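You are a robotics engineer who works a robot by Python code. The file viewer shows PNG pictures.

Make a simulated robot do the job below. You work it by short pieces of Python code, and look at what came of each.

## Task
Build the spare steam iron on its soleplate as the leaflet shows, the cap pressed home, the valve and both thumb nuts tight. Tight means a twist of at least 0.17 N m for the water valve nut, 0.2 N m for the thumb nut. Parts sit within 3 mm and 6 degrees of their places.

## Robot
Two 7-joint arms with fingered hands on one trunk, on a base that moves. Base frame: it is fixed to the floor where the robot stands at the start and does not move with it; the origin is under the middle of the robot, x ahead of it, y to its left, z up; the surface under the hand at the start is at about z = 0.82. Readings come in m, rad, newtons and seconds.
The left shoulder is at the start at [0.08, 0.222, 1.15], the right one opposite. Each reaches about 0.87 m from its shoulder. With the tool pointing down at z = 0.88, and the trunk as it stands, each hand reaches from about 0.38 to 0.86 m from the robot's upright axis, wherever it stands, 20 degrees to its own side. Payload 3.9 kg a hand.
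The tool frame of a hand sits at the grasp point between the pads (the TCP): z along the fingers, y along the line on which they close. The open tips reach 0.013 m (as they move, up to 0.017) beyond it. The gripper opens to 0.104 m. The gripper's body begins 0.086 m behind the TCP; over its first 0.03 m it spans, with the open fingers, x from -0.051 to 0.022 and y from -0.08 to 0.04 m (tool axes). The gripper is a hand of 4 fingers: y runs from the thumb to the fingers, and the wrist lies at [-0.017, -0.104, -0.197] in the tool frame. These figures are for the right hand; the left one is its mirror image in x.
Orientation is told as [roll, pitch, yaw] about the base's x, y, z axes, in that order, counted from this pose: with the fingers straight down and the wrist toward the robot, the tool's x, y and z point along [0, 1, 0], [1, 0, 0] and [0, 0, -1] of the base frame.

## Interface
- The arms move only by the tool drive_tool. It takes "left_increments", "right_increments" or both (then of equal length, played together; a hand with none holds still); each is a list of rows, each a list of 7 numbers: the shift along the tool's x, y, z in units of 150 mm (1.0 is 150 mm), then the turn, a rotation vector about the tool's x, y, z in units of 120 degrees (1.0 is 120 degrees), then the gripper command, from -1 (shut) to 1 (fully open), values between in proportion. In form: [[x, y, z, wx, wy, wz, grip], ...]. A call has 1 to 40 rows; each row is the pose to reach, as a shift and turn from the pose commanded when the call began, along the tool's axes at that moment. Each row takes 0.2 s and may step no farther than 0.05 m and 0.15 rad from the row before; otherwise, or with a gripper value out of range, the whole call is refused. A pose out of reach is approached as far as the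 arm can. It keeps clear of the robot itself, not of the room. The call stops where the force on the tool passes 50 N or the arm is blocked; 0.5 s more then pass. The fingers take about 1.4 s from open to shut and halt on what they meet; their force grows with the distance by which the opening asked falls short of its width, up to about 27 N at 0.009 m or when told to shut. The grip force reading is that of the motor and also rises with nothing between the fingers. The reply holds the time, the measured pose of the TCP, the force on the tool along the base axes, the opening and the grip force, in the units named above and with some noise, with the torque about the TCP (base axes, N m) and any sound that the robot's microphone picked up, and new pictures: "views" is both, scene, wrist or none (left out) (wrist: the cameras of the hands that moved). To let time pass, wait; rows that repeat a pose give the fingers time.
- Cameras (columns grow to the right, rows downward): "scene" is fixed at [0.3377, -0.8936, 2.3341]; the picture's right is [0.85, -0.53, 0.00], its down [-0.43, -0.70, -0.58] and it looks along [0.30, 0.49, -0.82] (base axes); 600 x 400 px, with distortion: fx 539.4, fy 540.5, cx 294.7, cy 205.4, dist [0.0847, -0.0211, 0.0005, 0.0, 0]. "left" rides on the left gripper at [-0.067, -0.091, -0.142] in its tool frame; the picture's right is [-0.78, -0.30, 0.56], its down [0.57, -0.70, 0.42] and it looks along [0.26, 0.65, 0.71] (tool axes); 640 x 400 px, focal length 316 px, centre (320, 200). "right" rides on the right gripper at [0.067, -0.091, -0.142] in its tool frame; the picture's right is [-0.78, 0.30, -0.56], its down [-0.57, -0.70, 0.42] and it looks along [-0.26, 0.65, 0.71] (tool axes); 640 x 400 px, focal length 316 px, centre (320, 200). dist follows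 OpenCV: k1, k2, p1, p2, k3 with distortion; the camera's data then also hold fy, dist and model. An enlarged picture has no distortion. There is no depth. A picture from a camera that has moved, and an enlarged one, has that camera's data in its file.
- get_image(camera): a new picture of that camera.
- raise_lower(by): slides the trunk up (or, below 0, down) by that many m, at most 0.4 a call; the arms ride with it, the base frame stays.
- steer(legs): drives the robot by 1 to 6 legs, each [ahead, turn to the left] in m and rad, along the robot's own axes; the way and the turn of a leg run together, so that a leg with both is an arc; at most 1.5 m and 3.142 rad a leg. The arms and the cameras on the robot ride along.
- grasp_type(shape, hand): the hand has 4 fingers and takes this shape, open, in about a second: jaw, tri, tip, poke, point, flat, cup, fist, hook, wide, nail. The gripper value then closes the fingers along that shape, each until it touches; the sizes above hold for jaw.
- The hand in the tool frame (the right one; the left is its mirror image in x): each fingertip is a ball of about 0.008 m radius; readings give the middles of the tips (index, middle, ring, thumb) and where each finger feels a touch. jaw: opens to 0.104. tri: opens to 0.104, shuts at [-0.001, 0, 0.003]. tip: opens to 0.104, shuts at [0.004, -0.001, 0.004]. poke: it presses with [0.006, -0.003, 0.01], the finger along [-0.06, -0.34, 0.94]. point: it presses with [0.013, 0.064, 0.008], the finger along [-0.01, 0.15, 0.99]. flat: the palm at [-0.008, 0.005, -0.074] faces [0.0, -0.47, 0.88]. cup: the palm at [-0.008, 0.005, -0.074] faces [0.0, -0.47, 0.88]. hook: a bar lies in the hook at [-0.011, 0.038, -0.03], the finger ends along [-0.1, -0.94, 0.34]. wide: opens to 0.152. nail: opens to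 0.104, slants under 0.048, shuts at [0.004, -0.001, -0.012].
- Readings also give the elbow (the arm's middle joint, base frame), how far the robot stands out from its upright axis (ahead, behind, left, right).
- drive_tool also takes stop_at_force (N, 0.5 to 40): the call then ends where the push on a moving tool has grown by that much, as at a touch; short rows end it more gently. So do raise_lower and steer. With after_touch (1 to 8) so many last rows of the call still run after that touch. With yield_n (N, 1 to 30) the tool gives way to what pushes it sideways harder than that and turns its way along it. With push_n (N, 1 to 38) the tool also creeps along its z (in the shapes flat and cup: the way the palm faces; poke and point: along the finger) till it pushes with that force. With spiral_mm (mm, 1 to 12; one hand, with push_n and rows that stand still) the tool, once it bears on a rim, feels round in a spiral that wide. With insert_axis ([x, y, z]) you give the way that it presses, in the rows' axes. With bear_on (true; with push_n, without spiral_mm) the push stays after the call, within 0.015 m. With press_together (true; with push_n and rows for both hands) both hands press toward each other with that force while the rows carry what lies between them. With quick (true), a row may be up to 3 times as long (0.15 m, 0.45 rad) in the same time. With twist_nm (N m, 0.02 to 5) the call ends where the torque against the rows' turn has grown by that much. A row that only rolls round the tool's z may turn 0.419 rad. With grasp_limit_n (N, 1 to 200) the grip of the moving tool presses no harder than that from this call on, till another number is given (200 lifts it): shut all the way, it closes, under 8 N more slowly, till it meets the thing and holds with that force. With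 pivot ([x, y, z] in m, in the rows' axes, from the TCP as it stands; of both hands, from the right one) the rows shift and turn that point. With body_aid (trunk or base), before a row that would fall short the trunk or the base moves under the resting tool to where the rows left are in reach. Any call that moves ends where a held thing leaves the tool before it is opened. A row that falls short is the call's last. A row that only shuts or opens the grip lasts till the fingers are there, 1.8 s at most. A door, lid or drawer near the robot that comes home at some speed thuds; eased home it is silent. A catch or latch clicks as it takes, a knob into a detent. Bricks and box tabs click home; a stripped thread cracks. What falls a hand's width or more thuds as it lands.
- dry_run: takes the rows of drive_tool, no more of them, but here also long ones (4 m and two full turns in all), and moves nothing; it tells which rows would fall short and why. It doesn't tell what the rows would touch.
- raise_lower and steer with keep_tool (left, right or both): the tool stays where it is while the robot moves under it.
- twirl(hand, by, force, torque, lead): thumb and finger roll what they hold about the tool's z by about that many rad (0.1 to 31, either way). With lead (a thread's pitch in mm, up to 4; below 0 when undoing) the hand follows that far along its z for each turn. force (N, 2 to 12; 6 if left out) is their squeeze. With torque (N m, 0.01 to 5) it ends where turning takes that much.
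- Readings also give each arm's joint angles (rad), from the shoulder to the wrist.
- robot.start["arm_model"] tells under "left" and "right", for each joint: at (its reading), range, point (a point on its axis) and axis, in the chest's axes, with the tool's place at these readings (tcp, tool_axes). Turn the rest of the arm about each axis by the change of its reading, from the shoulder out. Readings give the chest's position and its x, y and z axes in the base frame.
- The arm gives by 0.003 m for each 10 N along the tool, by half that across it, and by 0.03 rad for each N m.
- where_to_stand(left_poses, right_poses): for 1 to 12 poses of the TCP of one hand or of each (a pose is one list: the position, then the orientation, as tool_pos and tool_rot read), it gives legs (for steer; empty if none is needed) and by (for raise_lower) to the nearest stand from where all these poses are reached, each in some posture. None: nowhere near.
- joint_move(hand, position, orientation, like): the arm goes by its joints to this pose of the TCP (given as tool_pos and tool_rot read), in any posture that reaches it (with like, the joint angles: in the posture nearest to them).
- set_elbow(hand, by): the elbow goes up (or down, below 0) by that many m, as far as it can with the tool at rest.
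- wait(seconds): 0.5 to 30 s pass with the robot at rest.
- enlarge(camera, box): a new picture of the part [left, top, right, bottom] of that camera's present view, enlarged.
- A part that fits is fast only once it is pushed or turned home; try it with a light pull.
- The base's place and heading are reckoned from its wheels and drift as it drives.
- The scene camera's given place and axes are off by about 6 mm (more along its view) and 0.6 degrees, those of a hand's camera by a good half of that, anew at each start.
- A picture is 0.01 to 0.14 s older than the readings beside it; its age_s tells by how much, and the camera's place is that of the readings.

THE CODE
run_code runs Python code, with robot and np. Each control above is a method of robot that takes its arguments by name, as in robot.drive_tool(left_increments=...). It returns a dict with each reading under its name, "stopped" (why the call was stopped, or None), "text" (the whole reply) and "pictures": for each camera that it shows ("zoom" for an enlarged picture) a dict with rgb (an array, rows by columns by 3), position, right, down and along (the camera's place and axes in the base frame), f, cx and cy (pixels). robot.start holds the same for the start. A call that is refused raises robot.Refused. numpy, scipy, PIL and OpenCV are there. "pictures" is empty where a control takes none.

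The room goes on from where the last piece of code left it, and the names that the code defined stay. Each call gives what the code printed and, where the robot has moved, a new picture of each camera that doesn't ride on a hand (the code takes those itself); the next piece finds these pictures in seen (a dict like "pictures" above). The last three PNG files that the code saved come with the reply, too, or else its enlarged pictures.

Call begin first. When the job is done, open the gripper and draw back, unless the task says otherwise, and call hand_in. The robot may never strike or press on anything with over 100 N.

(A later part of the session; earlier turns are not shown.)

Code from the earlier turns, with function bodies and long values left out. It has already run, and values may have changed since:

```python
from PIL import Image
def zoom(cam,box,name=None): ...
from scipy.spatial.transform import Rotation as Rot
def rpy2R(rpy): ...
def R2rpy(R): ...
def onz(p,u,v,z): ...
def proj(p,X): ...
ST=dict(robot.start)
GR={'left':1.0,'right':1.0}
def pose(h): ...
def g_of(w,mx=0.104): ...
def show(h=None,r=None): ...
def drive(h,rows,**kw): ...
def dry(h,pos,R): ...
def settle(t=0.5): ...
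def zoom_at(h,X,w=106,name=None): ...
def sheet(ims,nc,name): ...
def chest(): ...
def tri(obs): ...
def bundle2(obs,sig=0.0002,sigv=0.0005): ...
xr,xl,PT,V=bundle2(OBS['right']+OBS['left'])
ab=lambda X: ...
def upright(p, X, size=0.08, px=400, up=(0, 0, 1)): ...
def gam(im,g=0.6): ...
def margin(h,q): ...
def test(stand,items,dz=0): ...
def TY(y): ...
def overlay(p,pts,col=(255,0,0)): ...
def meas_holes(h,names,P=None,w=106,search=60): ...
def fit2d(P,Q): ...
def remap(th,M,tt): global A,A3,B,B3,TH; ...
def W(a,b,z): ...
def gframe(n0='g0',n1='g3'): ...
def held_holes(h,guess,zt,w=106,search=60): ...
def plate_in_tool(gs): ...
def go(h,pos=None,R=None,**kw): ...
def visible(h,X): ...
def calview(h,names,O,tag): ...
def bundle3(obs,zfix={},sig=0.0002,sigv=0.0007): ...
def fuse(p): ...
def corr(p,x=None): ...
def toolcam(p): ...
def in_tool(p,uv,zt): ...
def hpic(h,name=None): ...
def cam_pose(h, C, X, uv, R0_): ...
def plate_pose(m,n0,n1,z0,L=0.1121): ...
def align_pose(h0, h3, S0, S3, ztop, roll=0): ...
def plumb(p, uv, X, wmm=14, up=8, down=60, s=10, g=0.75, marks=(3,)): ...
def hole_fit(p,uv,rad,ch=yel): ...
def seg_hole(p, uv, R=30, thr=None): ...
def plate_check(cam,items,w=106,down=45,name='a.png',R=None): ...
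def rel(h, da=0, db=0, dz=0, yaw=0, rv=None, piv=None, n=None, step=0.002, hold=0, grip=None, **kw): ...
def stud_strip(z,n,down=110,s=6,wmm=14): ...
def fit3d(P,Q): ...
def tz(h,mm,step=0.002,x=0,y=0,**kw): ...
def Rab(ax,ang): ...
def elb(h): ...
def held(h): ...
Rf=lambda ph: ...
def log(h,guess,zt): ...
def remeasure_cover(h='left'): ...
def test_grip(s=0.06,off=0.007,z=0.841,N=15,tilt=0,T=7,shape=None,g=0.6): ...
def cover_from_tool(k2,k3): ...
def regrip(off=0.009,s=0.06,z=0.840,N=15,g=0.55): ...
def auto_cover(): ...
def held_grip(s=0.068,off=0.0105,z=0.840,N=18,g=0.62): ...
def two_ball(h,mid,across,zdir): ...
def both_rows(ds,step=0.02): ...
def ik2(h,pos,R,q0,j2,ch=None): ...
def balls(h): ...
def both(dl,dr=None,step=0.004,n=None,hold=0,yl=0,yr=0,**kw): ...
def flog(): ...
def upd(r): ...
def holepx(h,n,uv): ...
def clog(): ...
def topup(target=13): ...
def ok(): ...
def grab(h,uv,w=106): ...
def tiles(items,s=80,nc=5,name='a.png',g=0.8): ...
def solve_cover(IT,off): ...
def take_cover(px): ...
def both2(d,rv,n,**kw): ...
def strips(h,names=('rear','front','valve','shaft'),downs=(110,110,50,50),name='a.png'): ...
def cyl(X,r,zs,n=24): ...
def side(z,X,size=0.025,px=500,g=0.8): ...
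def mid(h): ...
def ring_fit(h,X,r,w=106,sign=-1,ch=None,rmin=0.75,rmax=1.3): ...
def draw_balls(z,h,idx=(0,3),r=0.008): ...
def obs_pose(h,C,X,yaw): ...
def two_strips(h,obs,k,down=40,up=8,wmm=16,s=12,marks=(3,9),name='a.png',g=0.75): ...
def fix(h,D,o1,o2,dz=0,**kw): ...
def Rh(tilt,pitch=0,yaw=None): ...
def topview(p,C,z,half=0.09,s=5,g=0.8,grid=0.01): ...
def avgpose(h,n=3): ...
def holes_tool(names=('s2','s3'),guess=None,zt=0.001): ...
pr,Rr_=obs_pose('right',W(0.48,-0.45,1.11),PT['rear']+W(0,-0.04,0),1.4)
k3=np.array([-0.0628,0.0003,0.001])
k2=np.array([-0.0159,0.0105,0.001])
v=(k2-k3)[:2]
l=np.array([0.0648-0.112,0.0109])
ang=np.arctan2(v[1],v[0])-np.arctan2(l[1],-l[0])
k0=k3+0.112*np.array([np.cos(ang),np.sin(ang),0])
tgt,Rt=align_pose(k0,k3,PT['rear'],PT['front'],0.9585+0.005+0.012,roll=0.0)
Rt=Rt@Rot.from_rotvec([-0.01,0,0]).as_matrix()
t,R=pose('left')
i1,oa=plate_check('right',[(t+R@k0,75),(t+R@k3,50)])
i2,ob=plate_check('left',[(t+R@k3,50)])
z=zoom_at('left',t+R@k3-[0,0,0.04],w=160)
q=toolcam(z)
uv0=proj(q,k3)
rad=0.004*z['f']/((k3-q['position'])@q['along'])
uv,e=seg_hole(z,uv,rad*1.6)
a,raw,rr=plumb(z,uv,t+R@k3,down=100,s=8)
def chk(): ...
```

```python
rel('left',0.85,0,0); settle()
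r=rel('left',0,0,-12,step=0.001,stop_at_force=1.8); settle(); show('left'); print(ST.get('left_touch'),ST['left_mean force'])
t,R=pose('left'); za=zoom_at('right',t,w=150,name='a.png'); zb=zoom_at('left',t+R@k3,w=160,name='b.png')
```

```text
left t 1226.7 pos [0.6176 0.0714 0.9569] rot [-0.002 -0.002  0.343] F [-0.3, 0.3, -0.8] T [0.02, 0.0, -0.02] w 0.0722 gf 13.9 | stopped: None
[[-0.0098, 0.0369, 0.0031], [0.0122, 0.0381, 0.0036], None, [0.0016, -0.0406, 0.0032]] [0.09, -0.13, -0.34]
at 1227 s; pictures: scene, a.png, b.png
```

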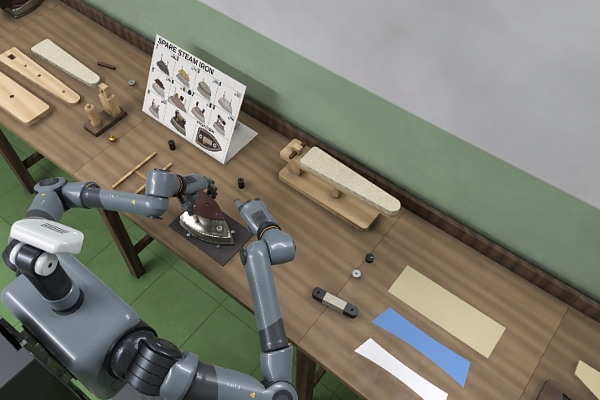

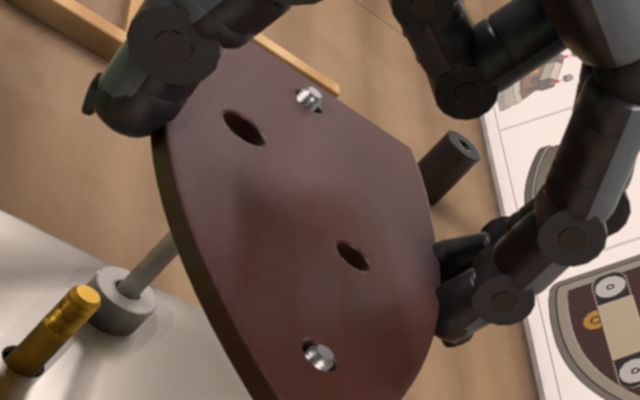

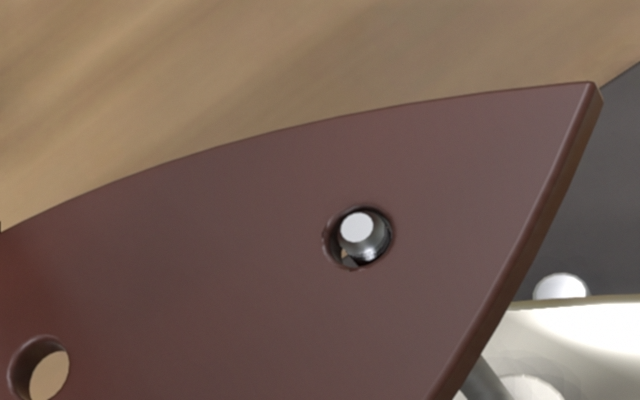

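```python
for dz in [-15,-18,-20]:
    r=rel('left',0,0,dz,step=0.002,stop_at_force=2.5); settle(); print(pose('left')[0],ST['left_mean force'],ST.get('left_touch'))
    if r['stopped'] or not held('left'): break
t,R=pose('left'); za=zoom_at('right',t+[0,0,0.02],w=200,name='a.png'); zb=zoom_at('left',t+R@k3,w=200,name='b.png')
```

```text
[0.6183 0.0709 0.942 ] [-0.02, -0.02, -0.88] [[-0.01, 0.0368, 0.004], [0.0115, 0.0384, 0.0047], None, [-0.0002, -0.0406, 0.0029]]
[0.617  0.0707 0.923 ] [-0.26, -0.01, -0.91] [[-0.0097, 0.0362, 0.0041], [0.012, 0.0379, 0.0039], None, [0.0002, -0.0415, 0.0027]]
[0.6173 0.0723 0.9041] [-0.47, -0.27, -0.73] [[-0.0102, 0.0357, 0.0044], [0.0121, 0.0378, 0.0032], None, [-0.0006, -0.0416, 0.0032]]
at 1235 s; pictures: scene, a.png, b.png
```

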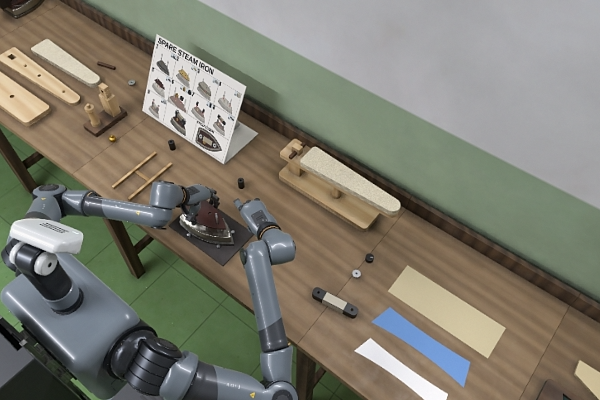

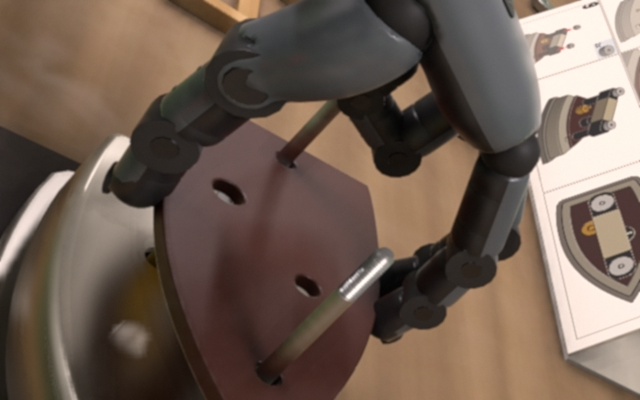

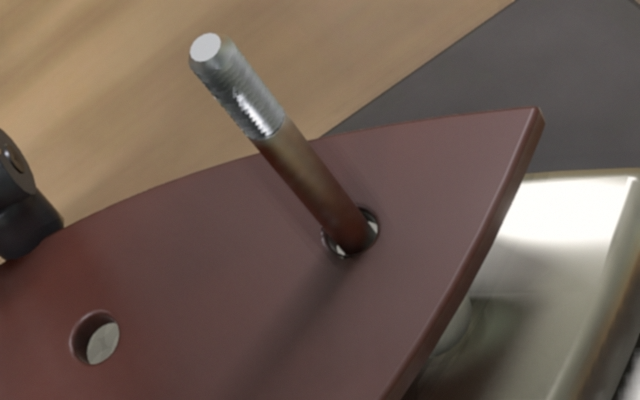

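```python
r=rel('left',-0.3,-0.1,-12,step=0.001,stop_at_force=2.2); settle(); print(pose('left')[0],ST['left_mean force'],ST.get('left_touch'))
if not r['stopped']:
    r=rel('left',0,0,-13,step=0.001,stop_at_force=2.2); settle(); print(pose('left')[0],ST['left_mean force'],ST.get('left_touch'))
t,R=pose('left'); za=zoom_at('right',t+[0,0,0.02],w=200,name='a.png'); zb=zoom_at('left',t+R@k3,w=200,name='b.png')
```

```text
[0.6178 0.0725 0.8913] [-0.8, -0.13, -0.38] [[-0.01, 0.0358, 0.0051], [0.0107, 0.0375, 0.0041], None, [0.0003, -0.0402, 0.0026]]
STOPPED: stopped in row 12 (left hand): the force on the tool changed by as much as was asked; the commanded pose now lies on the
[0.6186 0.07   0.881 ] [0.14, 0.13, 0.54] [[-0.0101, 0.0357, 0.0043], [0.0117, 0.0388, 0.0037], None, [-0.0007, -0.0405, 0.0021]]
at 1242 s; pictures: scene, a.png, b.png
```

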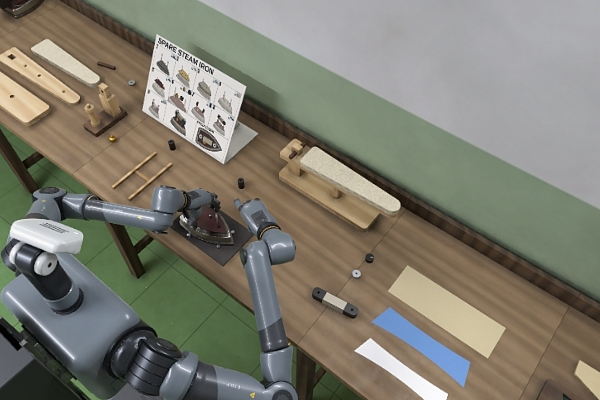

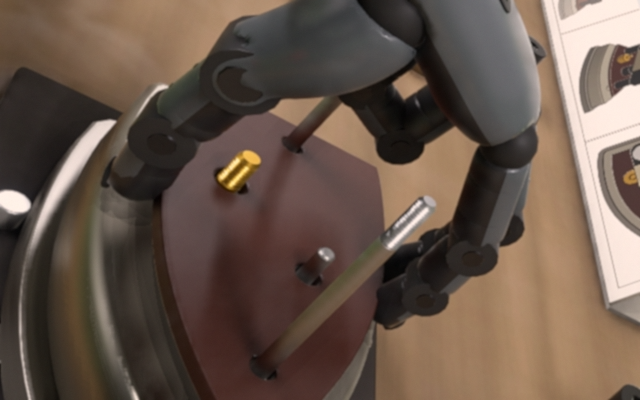

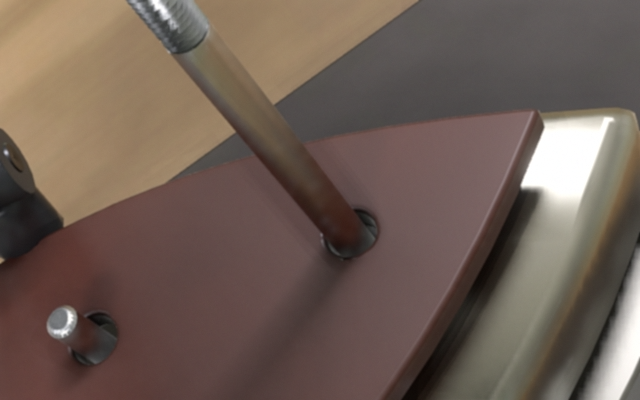

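```python
drive('left',[[0,0,0,0,0,0,g_of(0.092)]]*4); show('left')
r=rel('left',0,0,110,step=0.008,stop_at_force=4); show('left')
go('left',W(0.61,0.10,1.02),TY(0)); settle()
strips('right',name='a.png')
# look at the valve nut
zv=zoom_at('left',PT['valveN'],w=200) if False else None
go('left',W(0.64,0.42,1.0),TY(0)); settle(); p=hpic('left','b.png')
```

```text
left t 1243.9 pos [0.6187 0.07   0.8809] rot [-0.002 -0.003  0.342] F [0.4, 0.5, 0.3] T [0.01, 0.0, 0.0] w 0.0904 gf 0.0 | stopped: None
left t 1248.7 pos [0.6174 0.0711 0.9921] rot [-0.002 -0.003  0.342] F [0.4, -0.5, 0.3] T [0.01, -0.05, -0.01] w 0.0904 gf 0.1 | stopped: None
OFF by 0.005022123035968521 0.0010778773923459653 about the tool's z of: [0.175, -2.094]
trunk travel left (down, up): [-0.617, 0.323]
robot x, y, heading: [0.1582, -0.222, 0.315]
stands out: [0.62, 0.24, 0.767, 0.522]
chest position: [0.155, -0.2249, 1.1665]
chest axes: [[0.9493, 0.3143, 0.0002], [-0.3143, 0.9493, 0.0001], [-0.0002, -0.0002, 1.0]]
at 1254 s; pictures: scene, a.png, b.png
```

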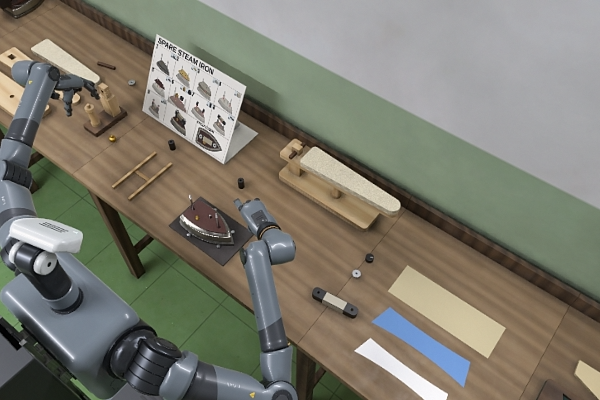

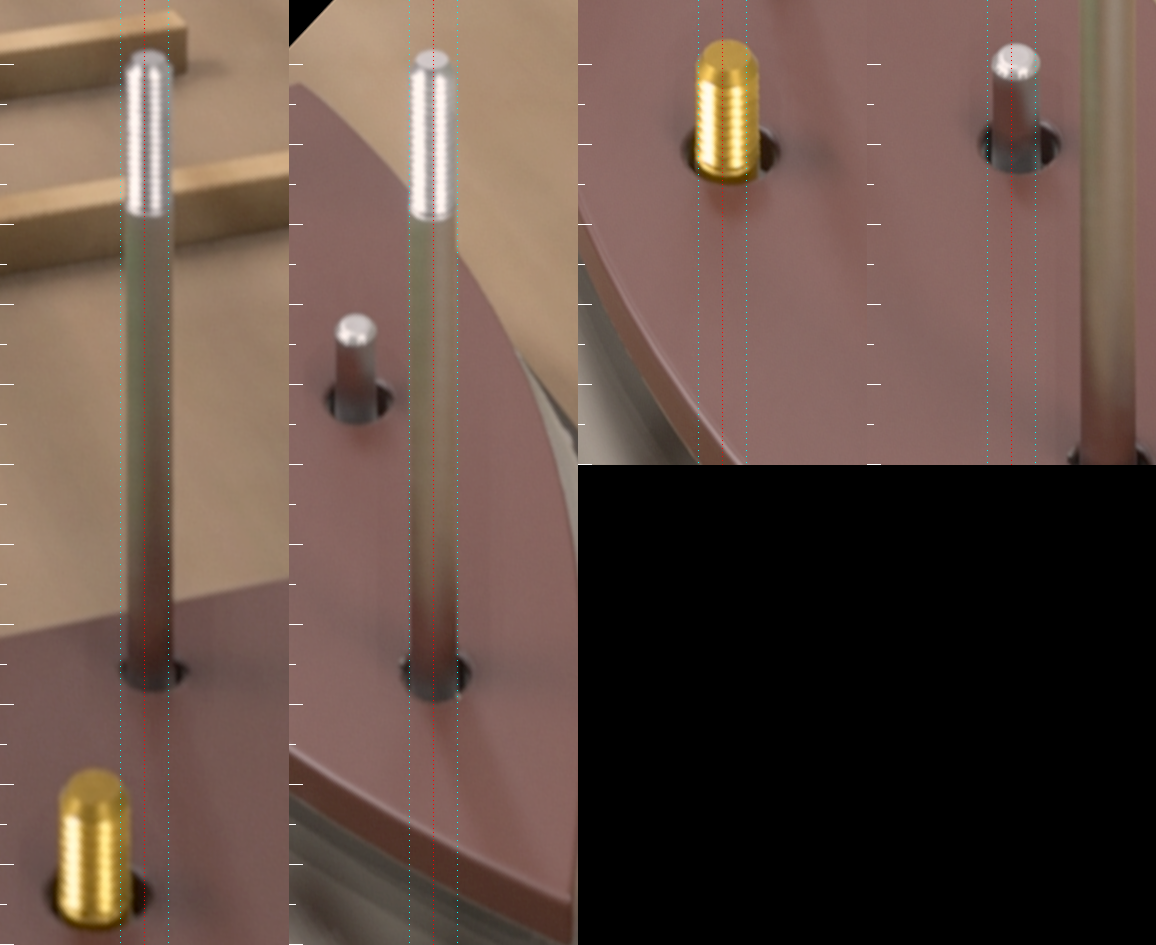

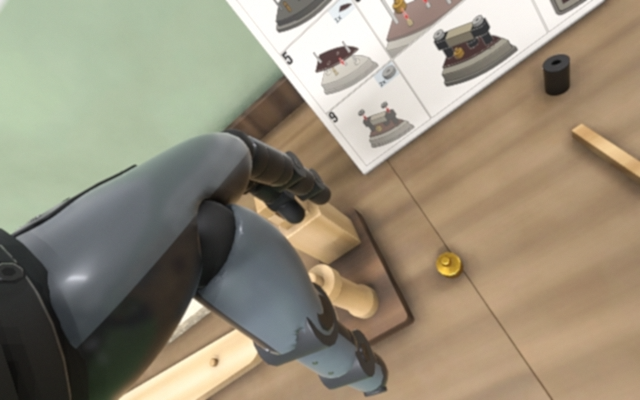

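```python
zv1=zoom_at('left',PT['valveN'],w=106,name='a.png')
go('left',W(0.66,0.30,0.97),TY(0.0)); 
pl,Rl=cam_pose('left',W(0.62,0.26,1.06),W(0.88,0.27,0.93),(440,120),rpy2R(TY(0.2))); print(ab(pl),pl[2])
go('left',pl,Rl); settle(); p=hpic('left','b.png')
```

```text
[0.7377 0.3533] 0.9581292341713882
at 1257 s; pictures: scene, a.png, b.png
```

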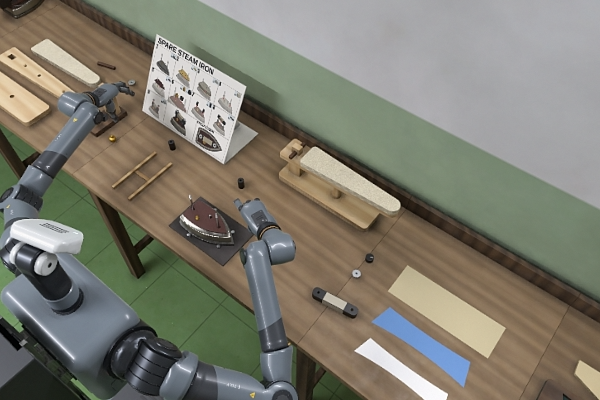

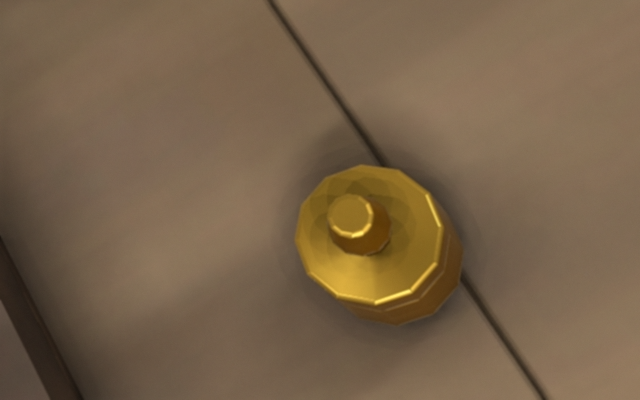

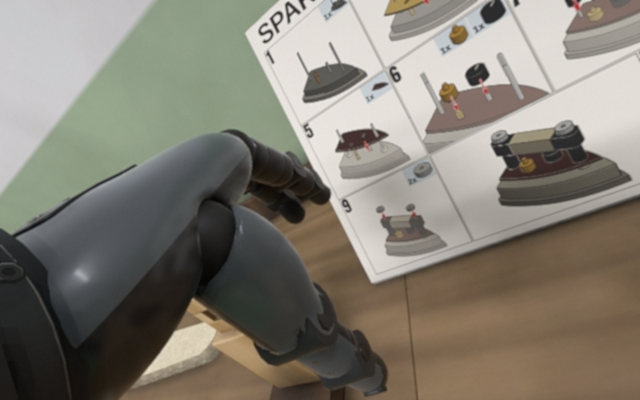

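```python
z6=zoom('left',[390,20,560,126],'a.png'); z7=zoom('left',[480,105,640,205],'b.png')
```

```text
at 1257 s; pictures: a.png, b.png
```

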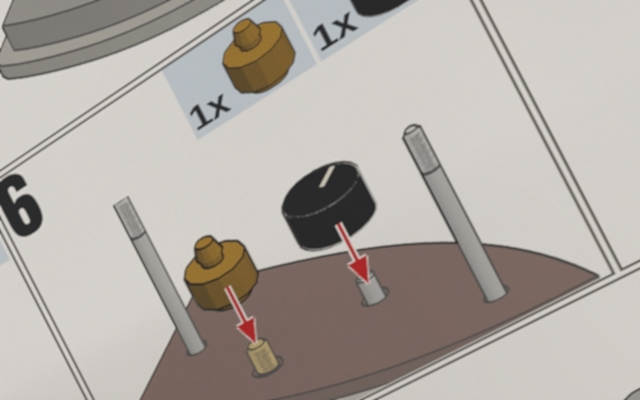

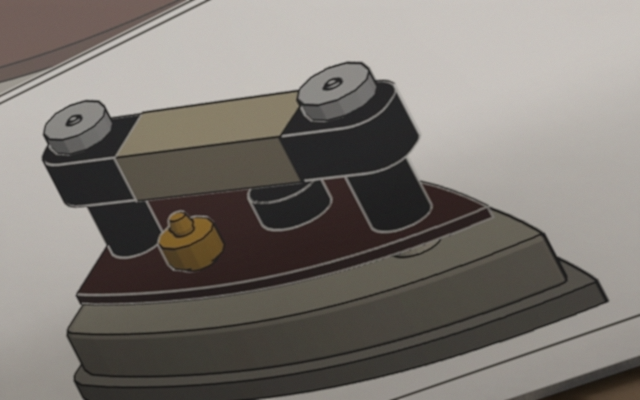

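```python
go('left',W(0.66,0.30,0.97),TY(0.3))
X=onz(corr(zv1),350,215,0.8476); print(ab(X))
upd(robot.grasp_type(shape='tip',hand='left')); GR['left']=1.0
Rn=rpy2R(TY(0.45))
go('left',np.r_[(X+W(-0.01,-0.01,0))[:2],0.885],Rn,grip=g_of(0.038),step=0.02); settle(1); show('left'); print(ST['left_fingertips'])
zv2=zoom_at('left',X,w=130); Image.fromarray(overlay(zv2,[X])).save('a.png'); hpic('left','b.png');
```

```text
[0.6695 0.3775]
left t 1262.1 pos [0.4932 0.5739 0.8851] rot [-0.001 -0.002  0.801] F [0.6, 0.8, -0.3] T [-0.02, -0.01, -0.01] w 0.0373 gf 0.0 | stopped: None
[[-0.0092, 0.0248, 0.0038], [0.0115, -0.0038, -0.0462], [0.0301, -0.0073, -0.0537], [0.0001, -0.0277, 0.0023]]
at 1262 s; pictures: scene, a.png, b.png
```

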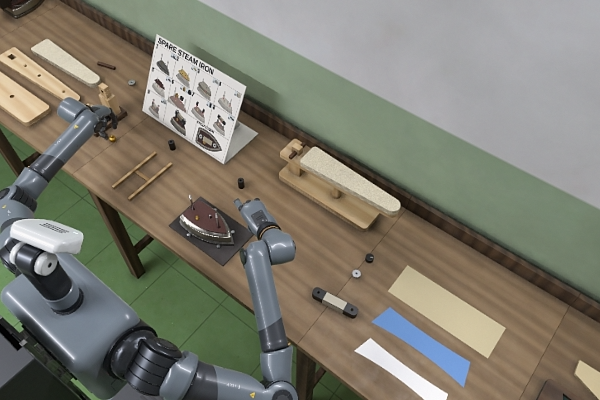

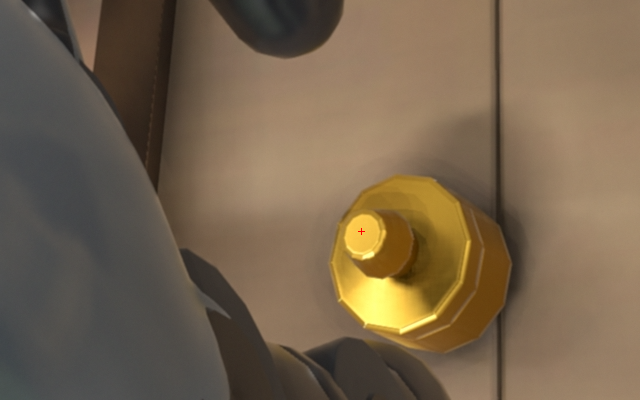

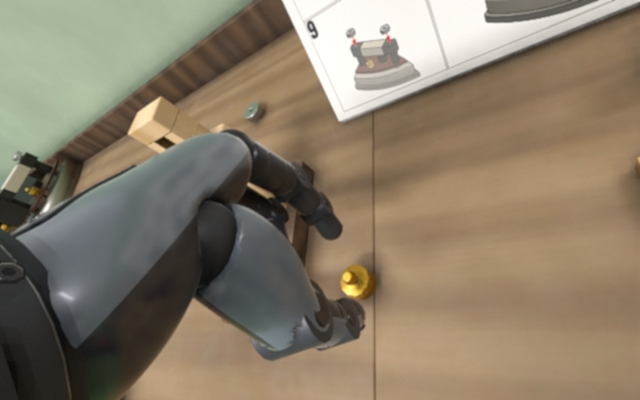

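```python
X,e=tri([(corr(zv1),(350,215)),(corr(zv2),(364,234))]); print(ab(X),X[2],e)
X=onz(corr(zv2),364,234,0.8472); PT['valveN']=X
m=mid('left'); m[2]=0; m[1]+=0.0005
go('left',np.r_[(X-Rn@m)[:2],0.862],Rn,step=0.01); t=avgpose('left',2); d=ab(X-Rn@m-t)*1000; print(d)
rel('left',d[0],d[1],(0.833-t[2])*1000,step=0.003,stop_at_force=3); show('left')
drive('left',[[0,0,0,0,0,0,-1]]*3,grasp_limit_n=7); show('left'); print(ST['left_fingertips'],ST.get('left_touch'))
zg=pose('left')[0][2]
rel('left',0,0,15,step=0.004); settle(); show('left'); print(ST.get('left_touch'),ST['left_mean force'])
zoom_at('left',pose('left')[0],w=150,name='a.png');
```

```text
[0.6695 0.3775] 0.8468918230325957 [0.0003 0.0003]
[ 0.4169 -1.7563]
left t 1266.5 pos [0.4927 0.5904 0.8341] rot [0.    0.001 0.81 ] F [-0.8, 0.8, -0.2] T [0.02, 0.03, -0.05] w 0.0373 gf 0.0 | stopped: None
left t 1268.6 pos [0.4931 0.5907 0.8337] rot [0.    0.001 0.81 ] F [0.3, -0.4, -0.1] T [-0.01, 0.0, 0.0] w 0.0161 gf 7.4 | stopped: None
[[-0.0083, 0.0146, 0.0034], [0.0109, -0.0032, -0.0545], [0.0294, -0.0066, -0.0618], [0.0005, -0.0179, 0.0029]] [[-0.0061, 0.009, 0.0033], None, None, [0.0007, -0.0122, 0.0012]]
left t 1270.3 pos [0.4932 0.5899 0.849 ] rot [0.    0.001 0.81 ] F [-0.4, -1.0, -0.7] T [-0.01, -0.04, 0.01] w 0.016 gf 6.8 | stopped: None
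[[-0.0067, 0.0088, 0.0029], None, None, [-0.0013, -0.0122, 0.0016]] [0.32, -0.07, -0.51]
at 1270 s; pictures: scene, a.png
```

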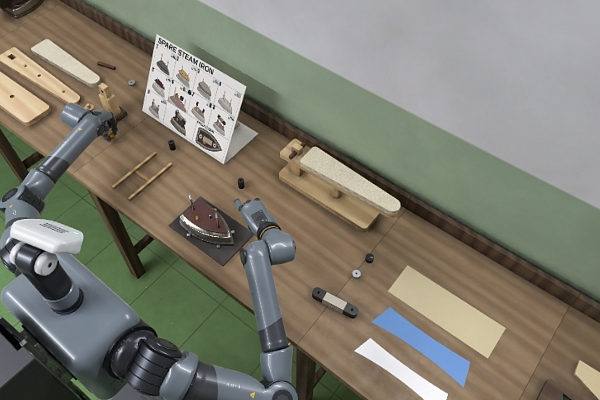

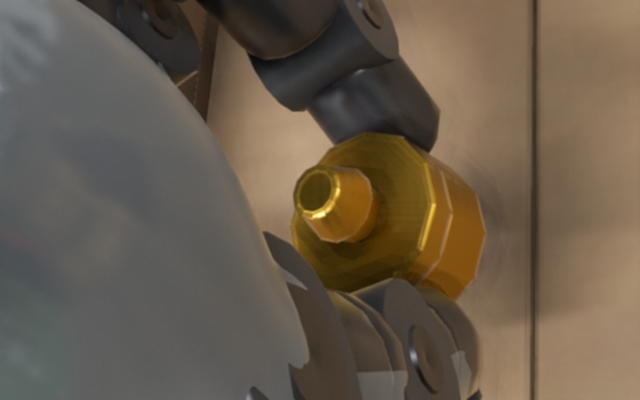

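```python
go('right',W(0.64,-0.50,1.05),TY(0.9))
pr,Rr_=obs_pose('right',W(0.56,-0.70,1.03),W(0.62,-0.36,0.84),1.2); print(ab(pr),pr[2]); go('right',pr,Rr_)
go('left',W(0.66,0.33,0.90),TY(0.3),step=0.015); assert held('left')
go('left',W(0.66,0.08,0.92),TY(-0.1),step=0.02); assert held('left')
go('left',W(0.66,0.02,1.0),TY(-0.2),step=0.02); assert held('left')
go('left',W(0.64,-0.36,1.0),TY(-0.6),step=0.02); assert held('left'); print(ST['left_elbow'],ST['left_joint angles'])
go('left',W(0.63,-0.37,0.90),TY(-0.6),step=0.015,stop_at_force=4); assert held('left'); elb('left')
hpic('right','a.png');
```

```text
[ 0.6639 -0.5828] 0.9385065043995744
[0.3951, 0.1456, 1.0517] [1.025, 0.435, -0.834, 1.82, 0.721, -1.485, 0.707]
at 1289 s; pictures: scene, a.png
```

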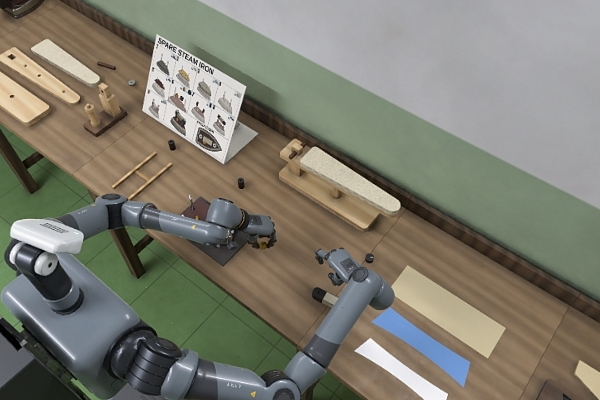

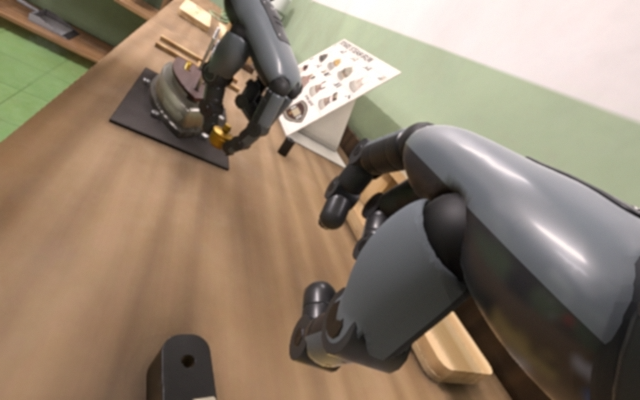

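```python
go('left',W(0.63,-0.37,0.843),TY(-0.6),step=0.012,stop_at_force=4); print(ST['left_elbow'])
r=rel('left',0,0,-14,step=0.001,stop_at_force=2); show('left')
t,R=pose('left'); PT['valveN']=np.r_[(t+R@mid('left'))[:2],0.847]
drive('left',[[0,0,0,0,0,0,g_of(0.036)]]*3); rel('left',0,0,50,step=0.008)
go('left',W(0.63,-0.36,1.02),TY(-0.6)); go('left',W(0.62,0.0,1.04),TY(-0.6))
pl,Rl=cam_pose('left',W(0.50,0.17,1.04),PT['valve'],(450,170),rpy2R(TY(-1.2))); print(ab(pl),pl[2],R2rpy(Rl)); print(dry('left',pl,Rl)[:200])
zv3=zoom_at('right',PT['valveN'],w=106); Image.fromarray(side(zv3,PT['valveN']-[0,0,0.012],size=0.02)).save('a.png')
```

```text
[0.357, 0.1402, 0.9891]
STOPPED: stopped in row 14 (left hand): the force on the tool changed by as much as was asked; the commanded pose now lies on the
left t 1294.6 pos [ 0.7191 -0.1271  0.8322] rot [-0.005  0.002 -0.248] F [0.6, 0.9, 0.8] T [0.0, 0.02, 0.0] w 0.0193 gf 7.2 | stopped: stopped in row 14 (left hand): the force on the tool changed by as much as was asked; the commanded pose now lies on the row's line, as far along as the tool got
[0.6172 0.0549] 0.9628656122037309 [-0.057  -0.5468 -0.7877]
every row is in reach
left fingertips at the last pose, as now bent (base frame): [[0.57, 0.242, 0.973], [0.551, 0.294, 1.001], [0.56, 0.312, 1.005], [0.544, 0.281, 0.948]]
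at 1302 s; pictures: scene, a.png
```

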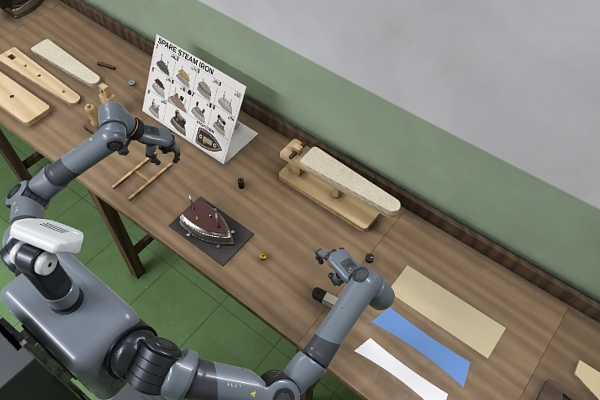

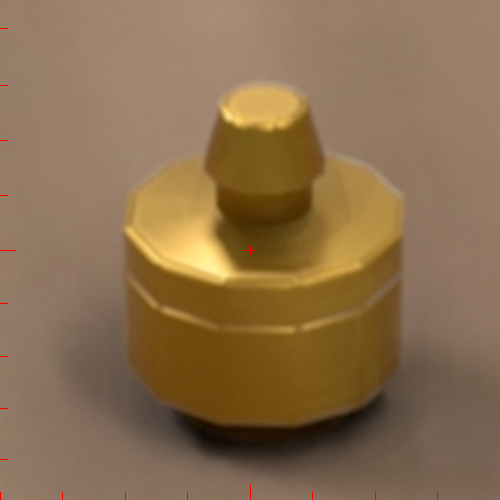

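```python
pl,Rl=cam_pose('left',W(0.60,0.16,1.0),PT['valve'],(450,170),rpy2R(TY(-1.3))); print(ab(pl),pl[2],R2rpy(Rl)); print(dry('left',pl,Rl)[:200])
go('left',pl+[0,0,0.06],Rl); go('left',pl,Rl,stop_at_force=4); print(ST['left_joint angles'])
X=PT['valveN']
go('right',W(0.64,-0.45,0.95),TY(0.3)); upd(robot.grasp_type(shape='tip',hand='right')); GR['right']=1.0
Rn=rpy2R(TY(0.0))
go('right',np.r_[(X+W(-0.005,-0.012,0))[:2],0.875],Rn,grip=g_of(0.038),step=0.02); settle(1); show('right'); print(ST['right_fingertips'],ST['right_joint angles'])
zv2=zoom_at('right',X,w=130); Image.fromarray(overlay(zv2,[X])).save('a.png'); hpic('left','b.png');
```

```text
[0.6722 0.0117] 0.9243357310020256 [-0.2386 -0.6001 -0.9558]
every row is in reach
left fingertips at the last pose, as now bent (base frame): [[0.631, 0.22, 0.936], [0.629, 0.278, 0.958], [0.643, 0.294, 0.958], [0.614, 0.261, 0.908]]
[0.648, 0.696, 0.115, 1.038, 1.838, -1.773, -1.159]
right t 1312.8 pos [ 0.7184 -0.142   0.875 ] rot [-0.002 -0.002  0.359] F [-0.5, 0.2, -0.1] T [0.03, 0.01, 0.01] w 0.0399 gf 0.1 | stopped: None
[[0.0093, 0.0253, 0.0041], [-0.0107, -0.0027, -0.0461], [-0.0301, -0.0069, -0.0544], [0.0003, -0.0283, 0.0027]] [0.621, 0.798, -0.89, 2.066, 0.408, -1.419, 1.124]
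at 1313 s; pictures: scene, a.png, b.png
```

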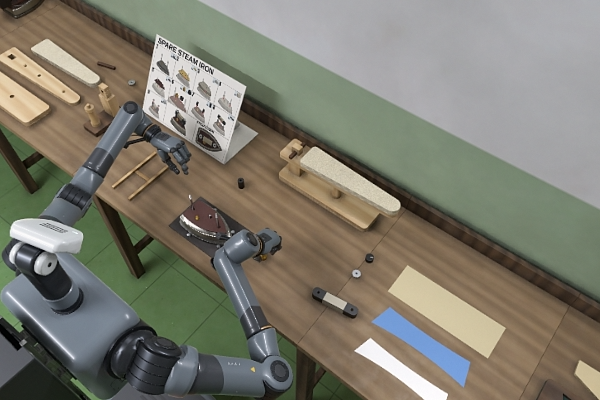

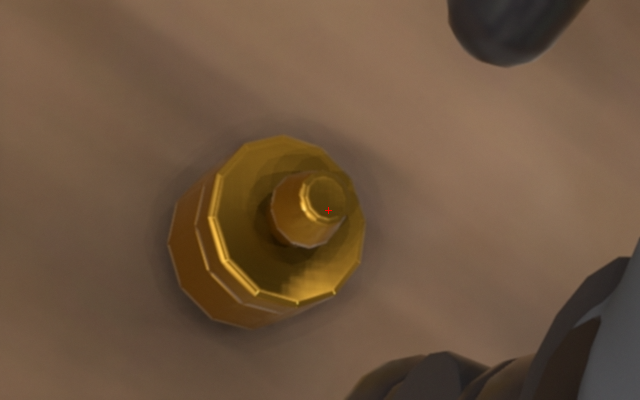

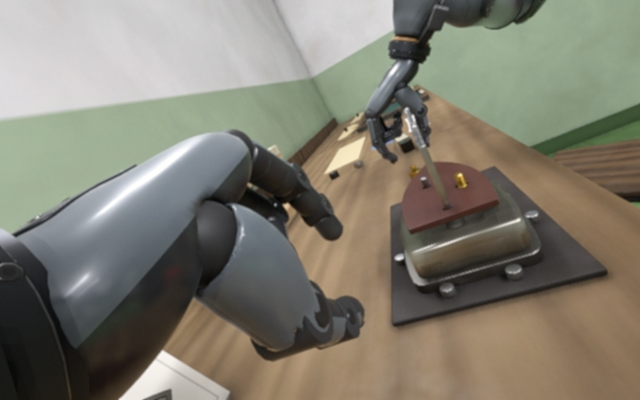

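```python
X=onz(corr(zv2),325,198,0.847); PT['valveN']=X; print(ab(X))
m=np.array([0.0042,-0.0015,0])
go('right',np.r_[(X-Rn@m)[:2],0.862],Rn,step=0.01); t=avgpose('right',2); d=ab(X-Rn@m-t)*1000; print(d)
rel('right',d[0],d[1],(0.834-t[2])*1000,step=0.003,stop_at_force=3); zg=avgpose('right',2)[2]; print(zg)
drive('right',[[0,0,0,0,0,0,-1]]*3,grasp_limit_n=8); show('right'); print(ST['right_fingertips'],ST.get('right_touch'))
rel('right',0,0,15,step=0.004); settle(); show('right'); print(ST.get('right_touch'),ST['right_mean force'])
t,R=pose('right'); kv=mid('right'); kv[2]=zg-0.847
zn=zoom_at('right',t+R@kv*0.5,w=130); Image.fromarray(overlay(zn,[t+R@kv])).save('a.png'); print(kv)
```

```text
[ 0.6273 -0.3711]
[0.9618 0.8785]
0.83415
right t 1320.2 pos [ 0.7183 -0.1329  0.8339] rot [-0.002 -0.002  0.359] F [0.1, 0.5, -0.5] T [0.02, 0.01, -0.03] w 0.0189 gf 7.9 | stopped: None
[[0.0083, 0.0157, 0.0043], [-0.0108, -0.0031, -0.053], [-0.0301, -0.0075, -0.0619], [-0.0012, -0.0164, 0.0015]] [[0.0076, 0.0094, 0.0027], None, None, [0.0, -0.0116, 0.0025]]
right t 1321.8 pos [ 0.7189 -0.1328  0.8494] rot [-0.002 -0.002  0.359] F [-0.8, 0.5, 0.2] T [0.03, -0.01, -0.01] w 0.0176 gf 7.9 | stopped: None
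[[0.008, 0.0092, 0.0031], None, None, [-0.0003, -0.0115, 0.0026]] [0.04, 0.08, -0.43]
[ 0.0038 -0.0006 -0.0129]
at 1322 s; pictures: scene, a.png
```

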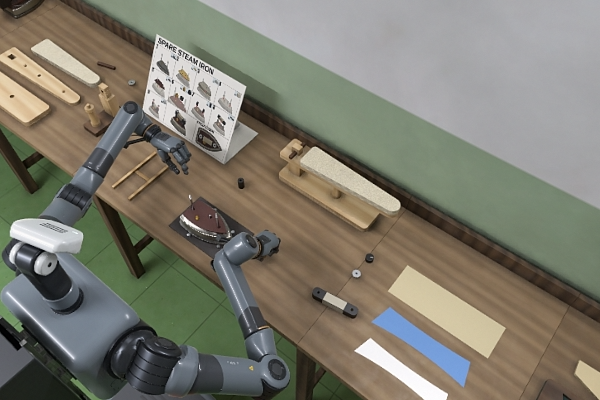

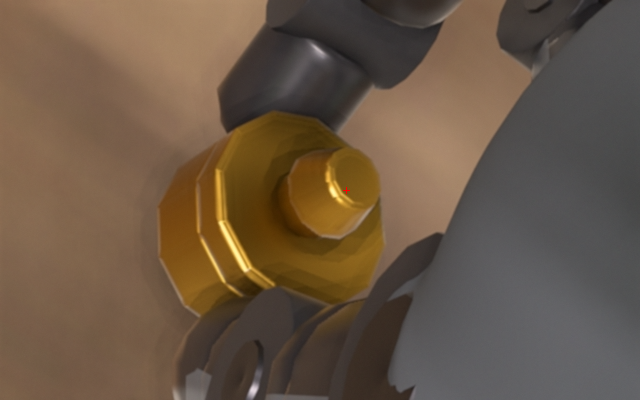

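```python
kv=in_tool(zn,(353,177),kv[2]); print(kv)
kb=kv.copy(); kb[2]=0.0137
Rn=rpy2R(TY(0.0))
go('right',W(0.63,-0.36,0.995),Rn,step=0.02); assert held('right')
tgt=PT['valve']+[0,0,0.008]-Rn@kb
go('right',np.r_[tgt[:2],0.995],Rn,step=0.02); assert held('right')
go('right',tgt+[0,0,0.02],Rn,step=0.008,stop_at_force=3); go('right',tgt,Rn,step=0.004,stop_at_force=3); settle(); show('right'); print(ST['right_joint angles'])
D=two_strips('right','left',kv,down=55,up=6,marks=(4,11),s=11,wmm=18); hpic('left','b.png');
```

```text
[ 0.004   0.0006 -0.0129]
right t 1331.3 pos [0.5921 0.0714 0.9155] rot [0.001 0.    0.359] F [-0.9, 0.9, -0.6] T [0.03, 0.03, 0.01] w 0.0177 gf 8.2 | stopped: None
[1.073, 0.239, -1.194, 1.766, 0.443, -1.695, 1.485]
dirs [array([-0.9969,  0.0793]), array([-0.5698, -0.8218])]
at 1331 s; pictures: scene, a.png, b.png
```

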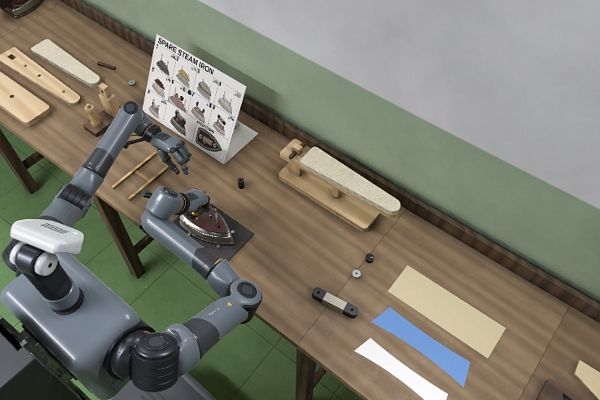

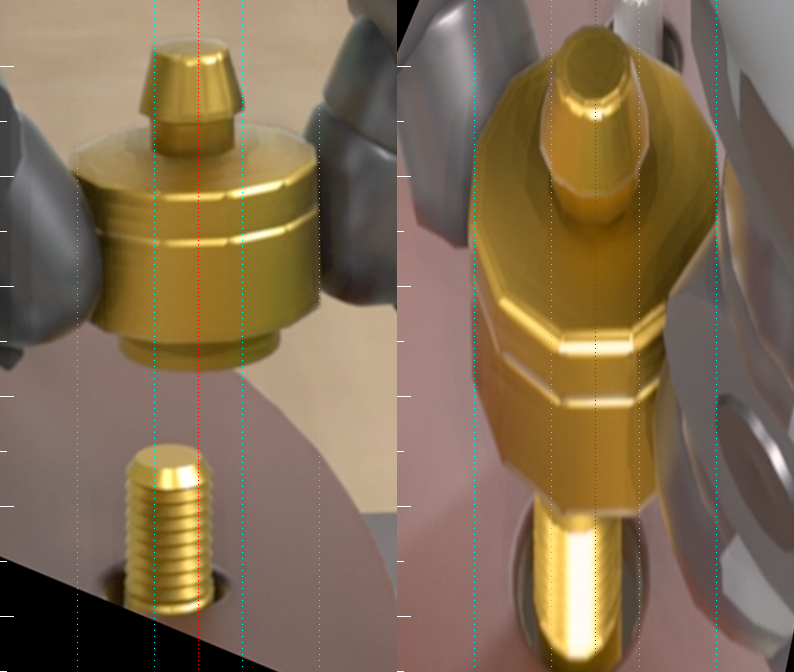

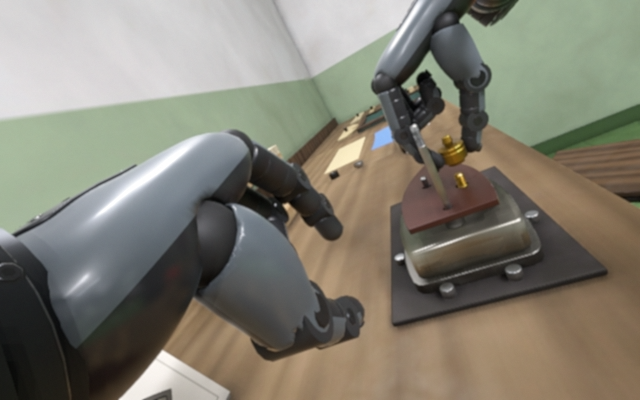

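```python
rel('right',2.8,0.1,-4,rv=-0.025*B3,piv=kb); settle(); show('right')
D=two_strips('right','left',kv,down=55,up=6,marks=(4,11),s=11,wmm=18)
```

```text
right t 1332.7 pos [0.5952 0.0735 0.9115] rot [-0.001 -0.021  0.354] F [0.1, -0.2, -1.9] T [0.03, 0.01, 0.0] w 0.0177 gf 8.0 | stopped: None
dirs [array([-0.9977,  0.0681]), array([-0.5651, -0.825 ])]
at 1333 s; pictures: scene, a.png
```

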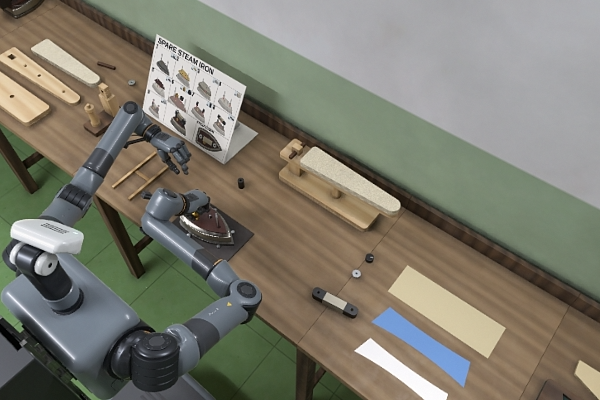

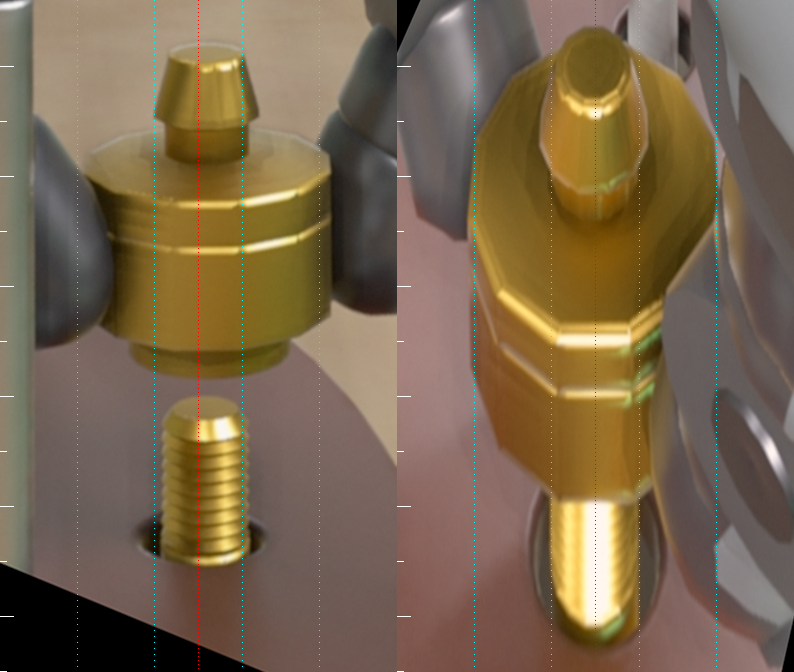

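```python
fix('right',D,-0.36,0.0)
r=rel('right',0,0,-16,step=0.001,stop_at_force=2.5); settle(); show('right'); print(ST['right_mean force'])
D=two_strips('right','left',kv,down=45,up=6,marks=(4,11),s=11,wmm=18)
```

```text
shift [ 0.3447 -0.2361]
STOPPED: stopped in row 16 (right hand): the force on the tool changed by as much as was asked; the commanded pose now lies on th
right t 1337.7 pos [0.5954 0.0723 0.8972] rot [-0.001 -0.021  0.354] F [-0.6, -0.4, 1.0] T [-0.02, 0.01, 0.01] w 0.0173 gf 7.8 | stopped: None
[-0.66, -0.69, 0.78]
dirs [array([-0.9977,  0.068 ]), array([-0.5657, -0.8246])]
at 1338 s; pictures: scene, a.png
```

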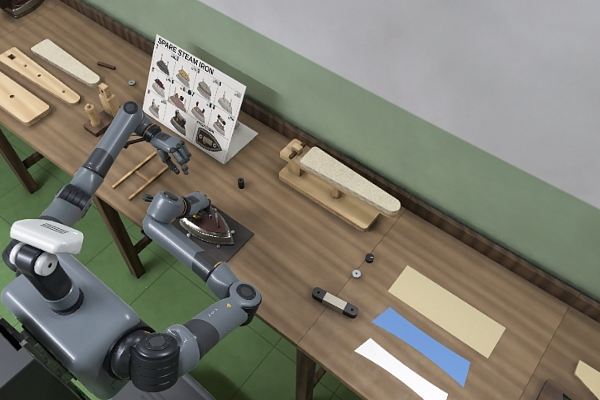

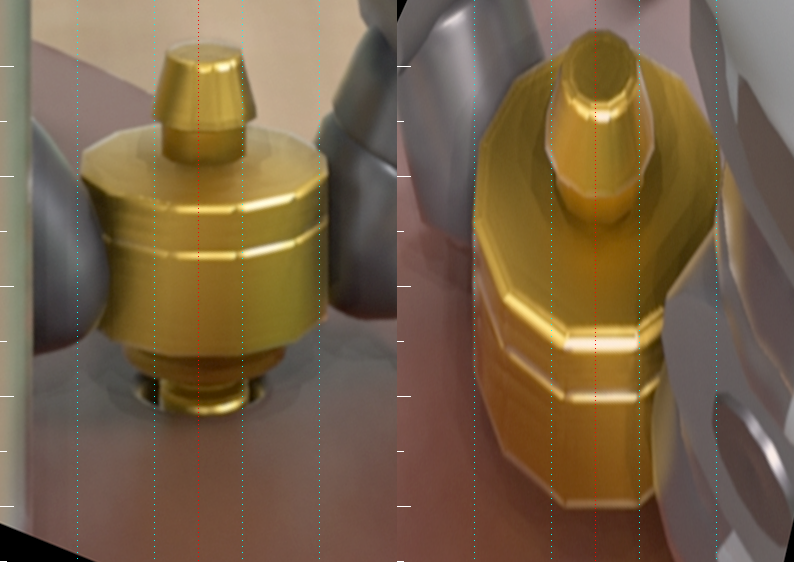

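```python
def vstrip(n='valve',cam='left',up=22,down=22,name='a.png',s=12,ret=False,wmm=18):
    z=zoom_at(cam,PT[n]+[0,0,(up-down)/2000],w=106); q=corr(z); im=plumb(z,proj(q,PT[n]),PT[n],down=down,up=up,s=s,wmm=wmm,marks=(11,))[0]
    if ret: return im
    Image.fromarray(im).save(name)
i0=vstrip(ret=True)
r=upd(robot.twirl(hand='right',by=6.28,force=6,torque=0.24,lead=1.25)); print(r['text'][:900]); GR['right']=g_of(ST['right_grip_width'])
i1=vstrip(ret=True); sheet([i0,i1],2,'a.png')
```

```text
time: 1398.1
left_tool_pos: [0.6267, 0.2469, 0.9244]
left_tool_rot: [-0.238, -0.595, -0.954]
left_ft_force: [-0.3, 0.0, 0.0]
left_mean force: [-0.08, -0.06, 0.07]
left_torque: [0.0, -0.01, -0.02]
left_grip_width: 0.036
left_finger_force: 0.1
left_shape: tip
left_fingertips: [[-0.0085, 0.0243, 0.0054], [0.011, -0.0033, -0.0454], [0.0306, -0.0073, -0.0539], [0.0003, -0.0269, 0.0022]]
left_joint angles: [0.649, 0.702, 0.12, 1.056, 1.843, -1.777, -1.138]
left_elbow: [0.2844, 0.2282, 1.0118]
right_tool_pos: [0.5944, 0.0776, 0.8945]
right_tool_rot: [0.03, 0.008, -1.284]
right_ft_force: [-1.6, -2.0, 1.9]
right_mean force: [-1.3, -2.39, 0.8]
right_torque: [0.13, -0.1, 0.03]
right_grip_width: 0.0275
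right_finger_force: 0.0
right_shape: tip
right_fingertips: [[0.0093, 0.0203, 0.0038], [-0.011, -0.004, -0.046], [-0.0298, -0.0074, -0.0535], [0.0014, -0.023, 0.0033]]
right_touch: [-, -, -, [0.0153, -
at 1398 s; pictures: scene, a.png
```

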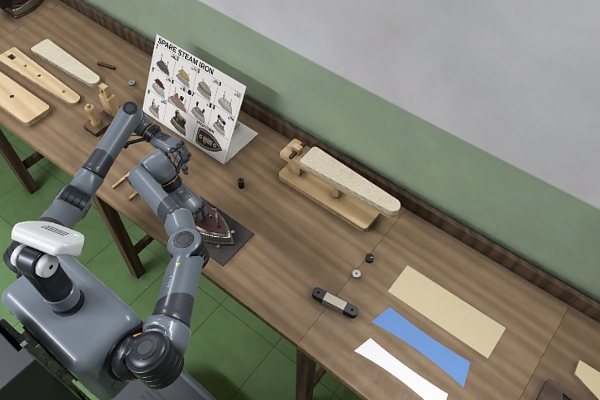

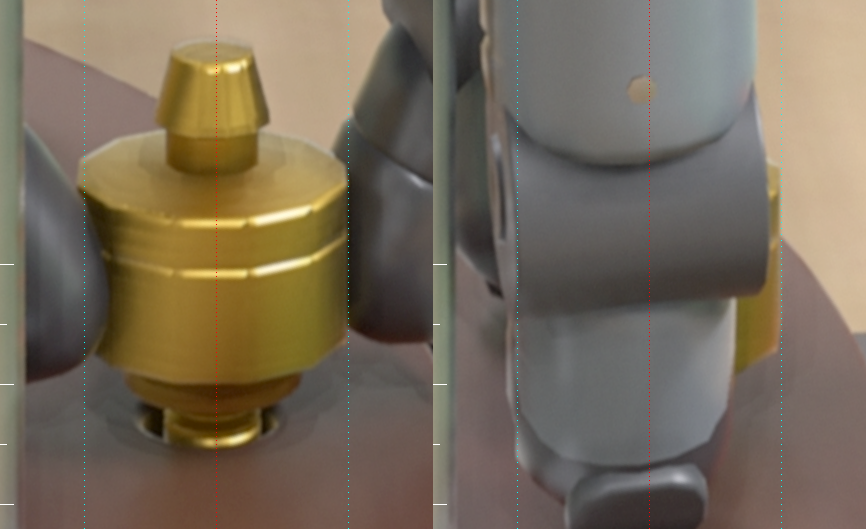

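```python
print(r['text'][850:]); print(r['stopped']); print([k for k in r.keys()])
hpic('left','a.png'); hpic('right','b.png');
```

```text
-0.023, 0.0033]]
right_touch: [-, -, -, [0.0153, -0.036, -0.0608]]
right_joint angles: [1.616, -0.192, -1.433, 0.86, 1.442, -2.012, 2.946]
right_elbow: [0.4867, -0.1762, 1.1414]
trunk travel left (down, up): [-0.612, 0.328]
robot x, y, heading: [0.1582, -0.222, 0.315]
stands out: [0.656, 0.24, 0.545, 0.304]
chest position: [0.1553, -0.226, 1.1563]
chest axes: [[0.9492, 0.3146, 0.0004], [-0.3146, 0.9492, -0.0002], [-0.0004, 0.0, 1.0]]
fingers rolled: 4.119
strokes: 11
None
['stopped', 'text', 'time', 'left_tool_pos', 'left_tool_rot', 'left_ft_force', 'left_mean force', 'left_torque', 'left_grip_width', 'left_finger_force', 'left_shape', 'left_fingertips', 'left_joint angles', 'left_elbow', 'right_tool_pos', 'right_tool_rot', 'right_ft_force', 'right_mean force', 'right_torque', 'right_grip_width', 'right_finger_force', 'right_shape', 'right_fingertips', 'right_touch', 'right_joint angles', 'right_elbow', 'trunk travel left (down, up)', 'robot x, y, heading', 'stands out', 'chest position', 'chest axes', 'fingers rolled', 'strokes', 'pictures']
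at 1398 s; pictures: a.png, b.png
```

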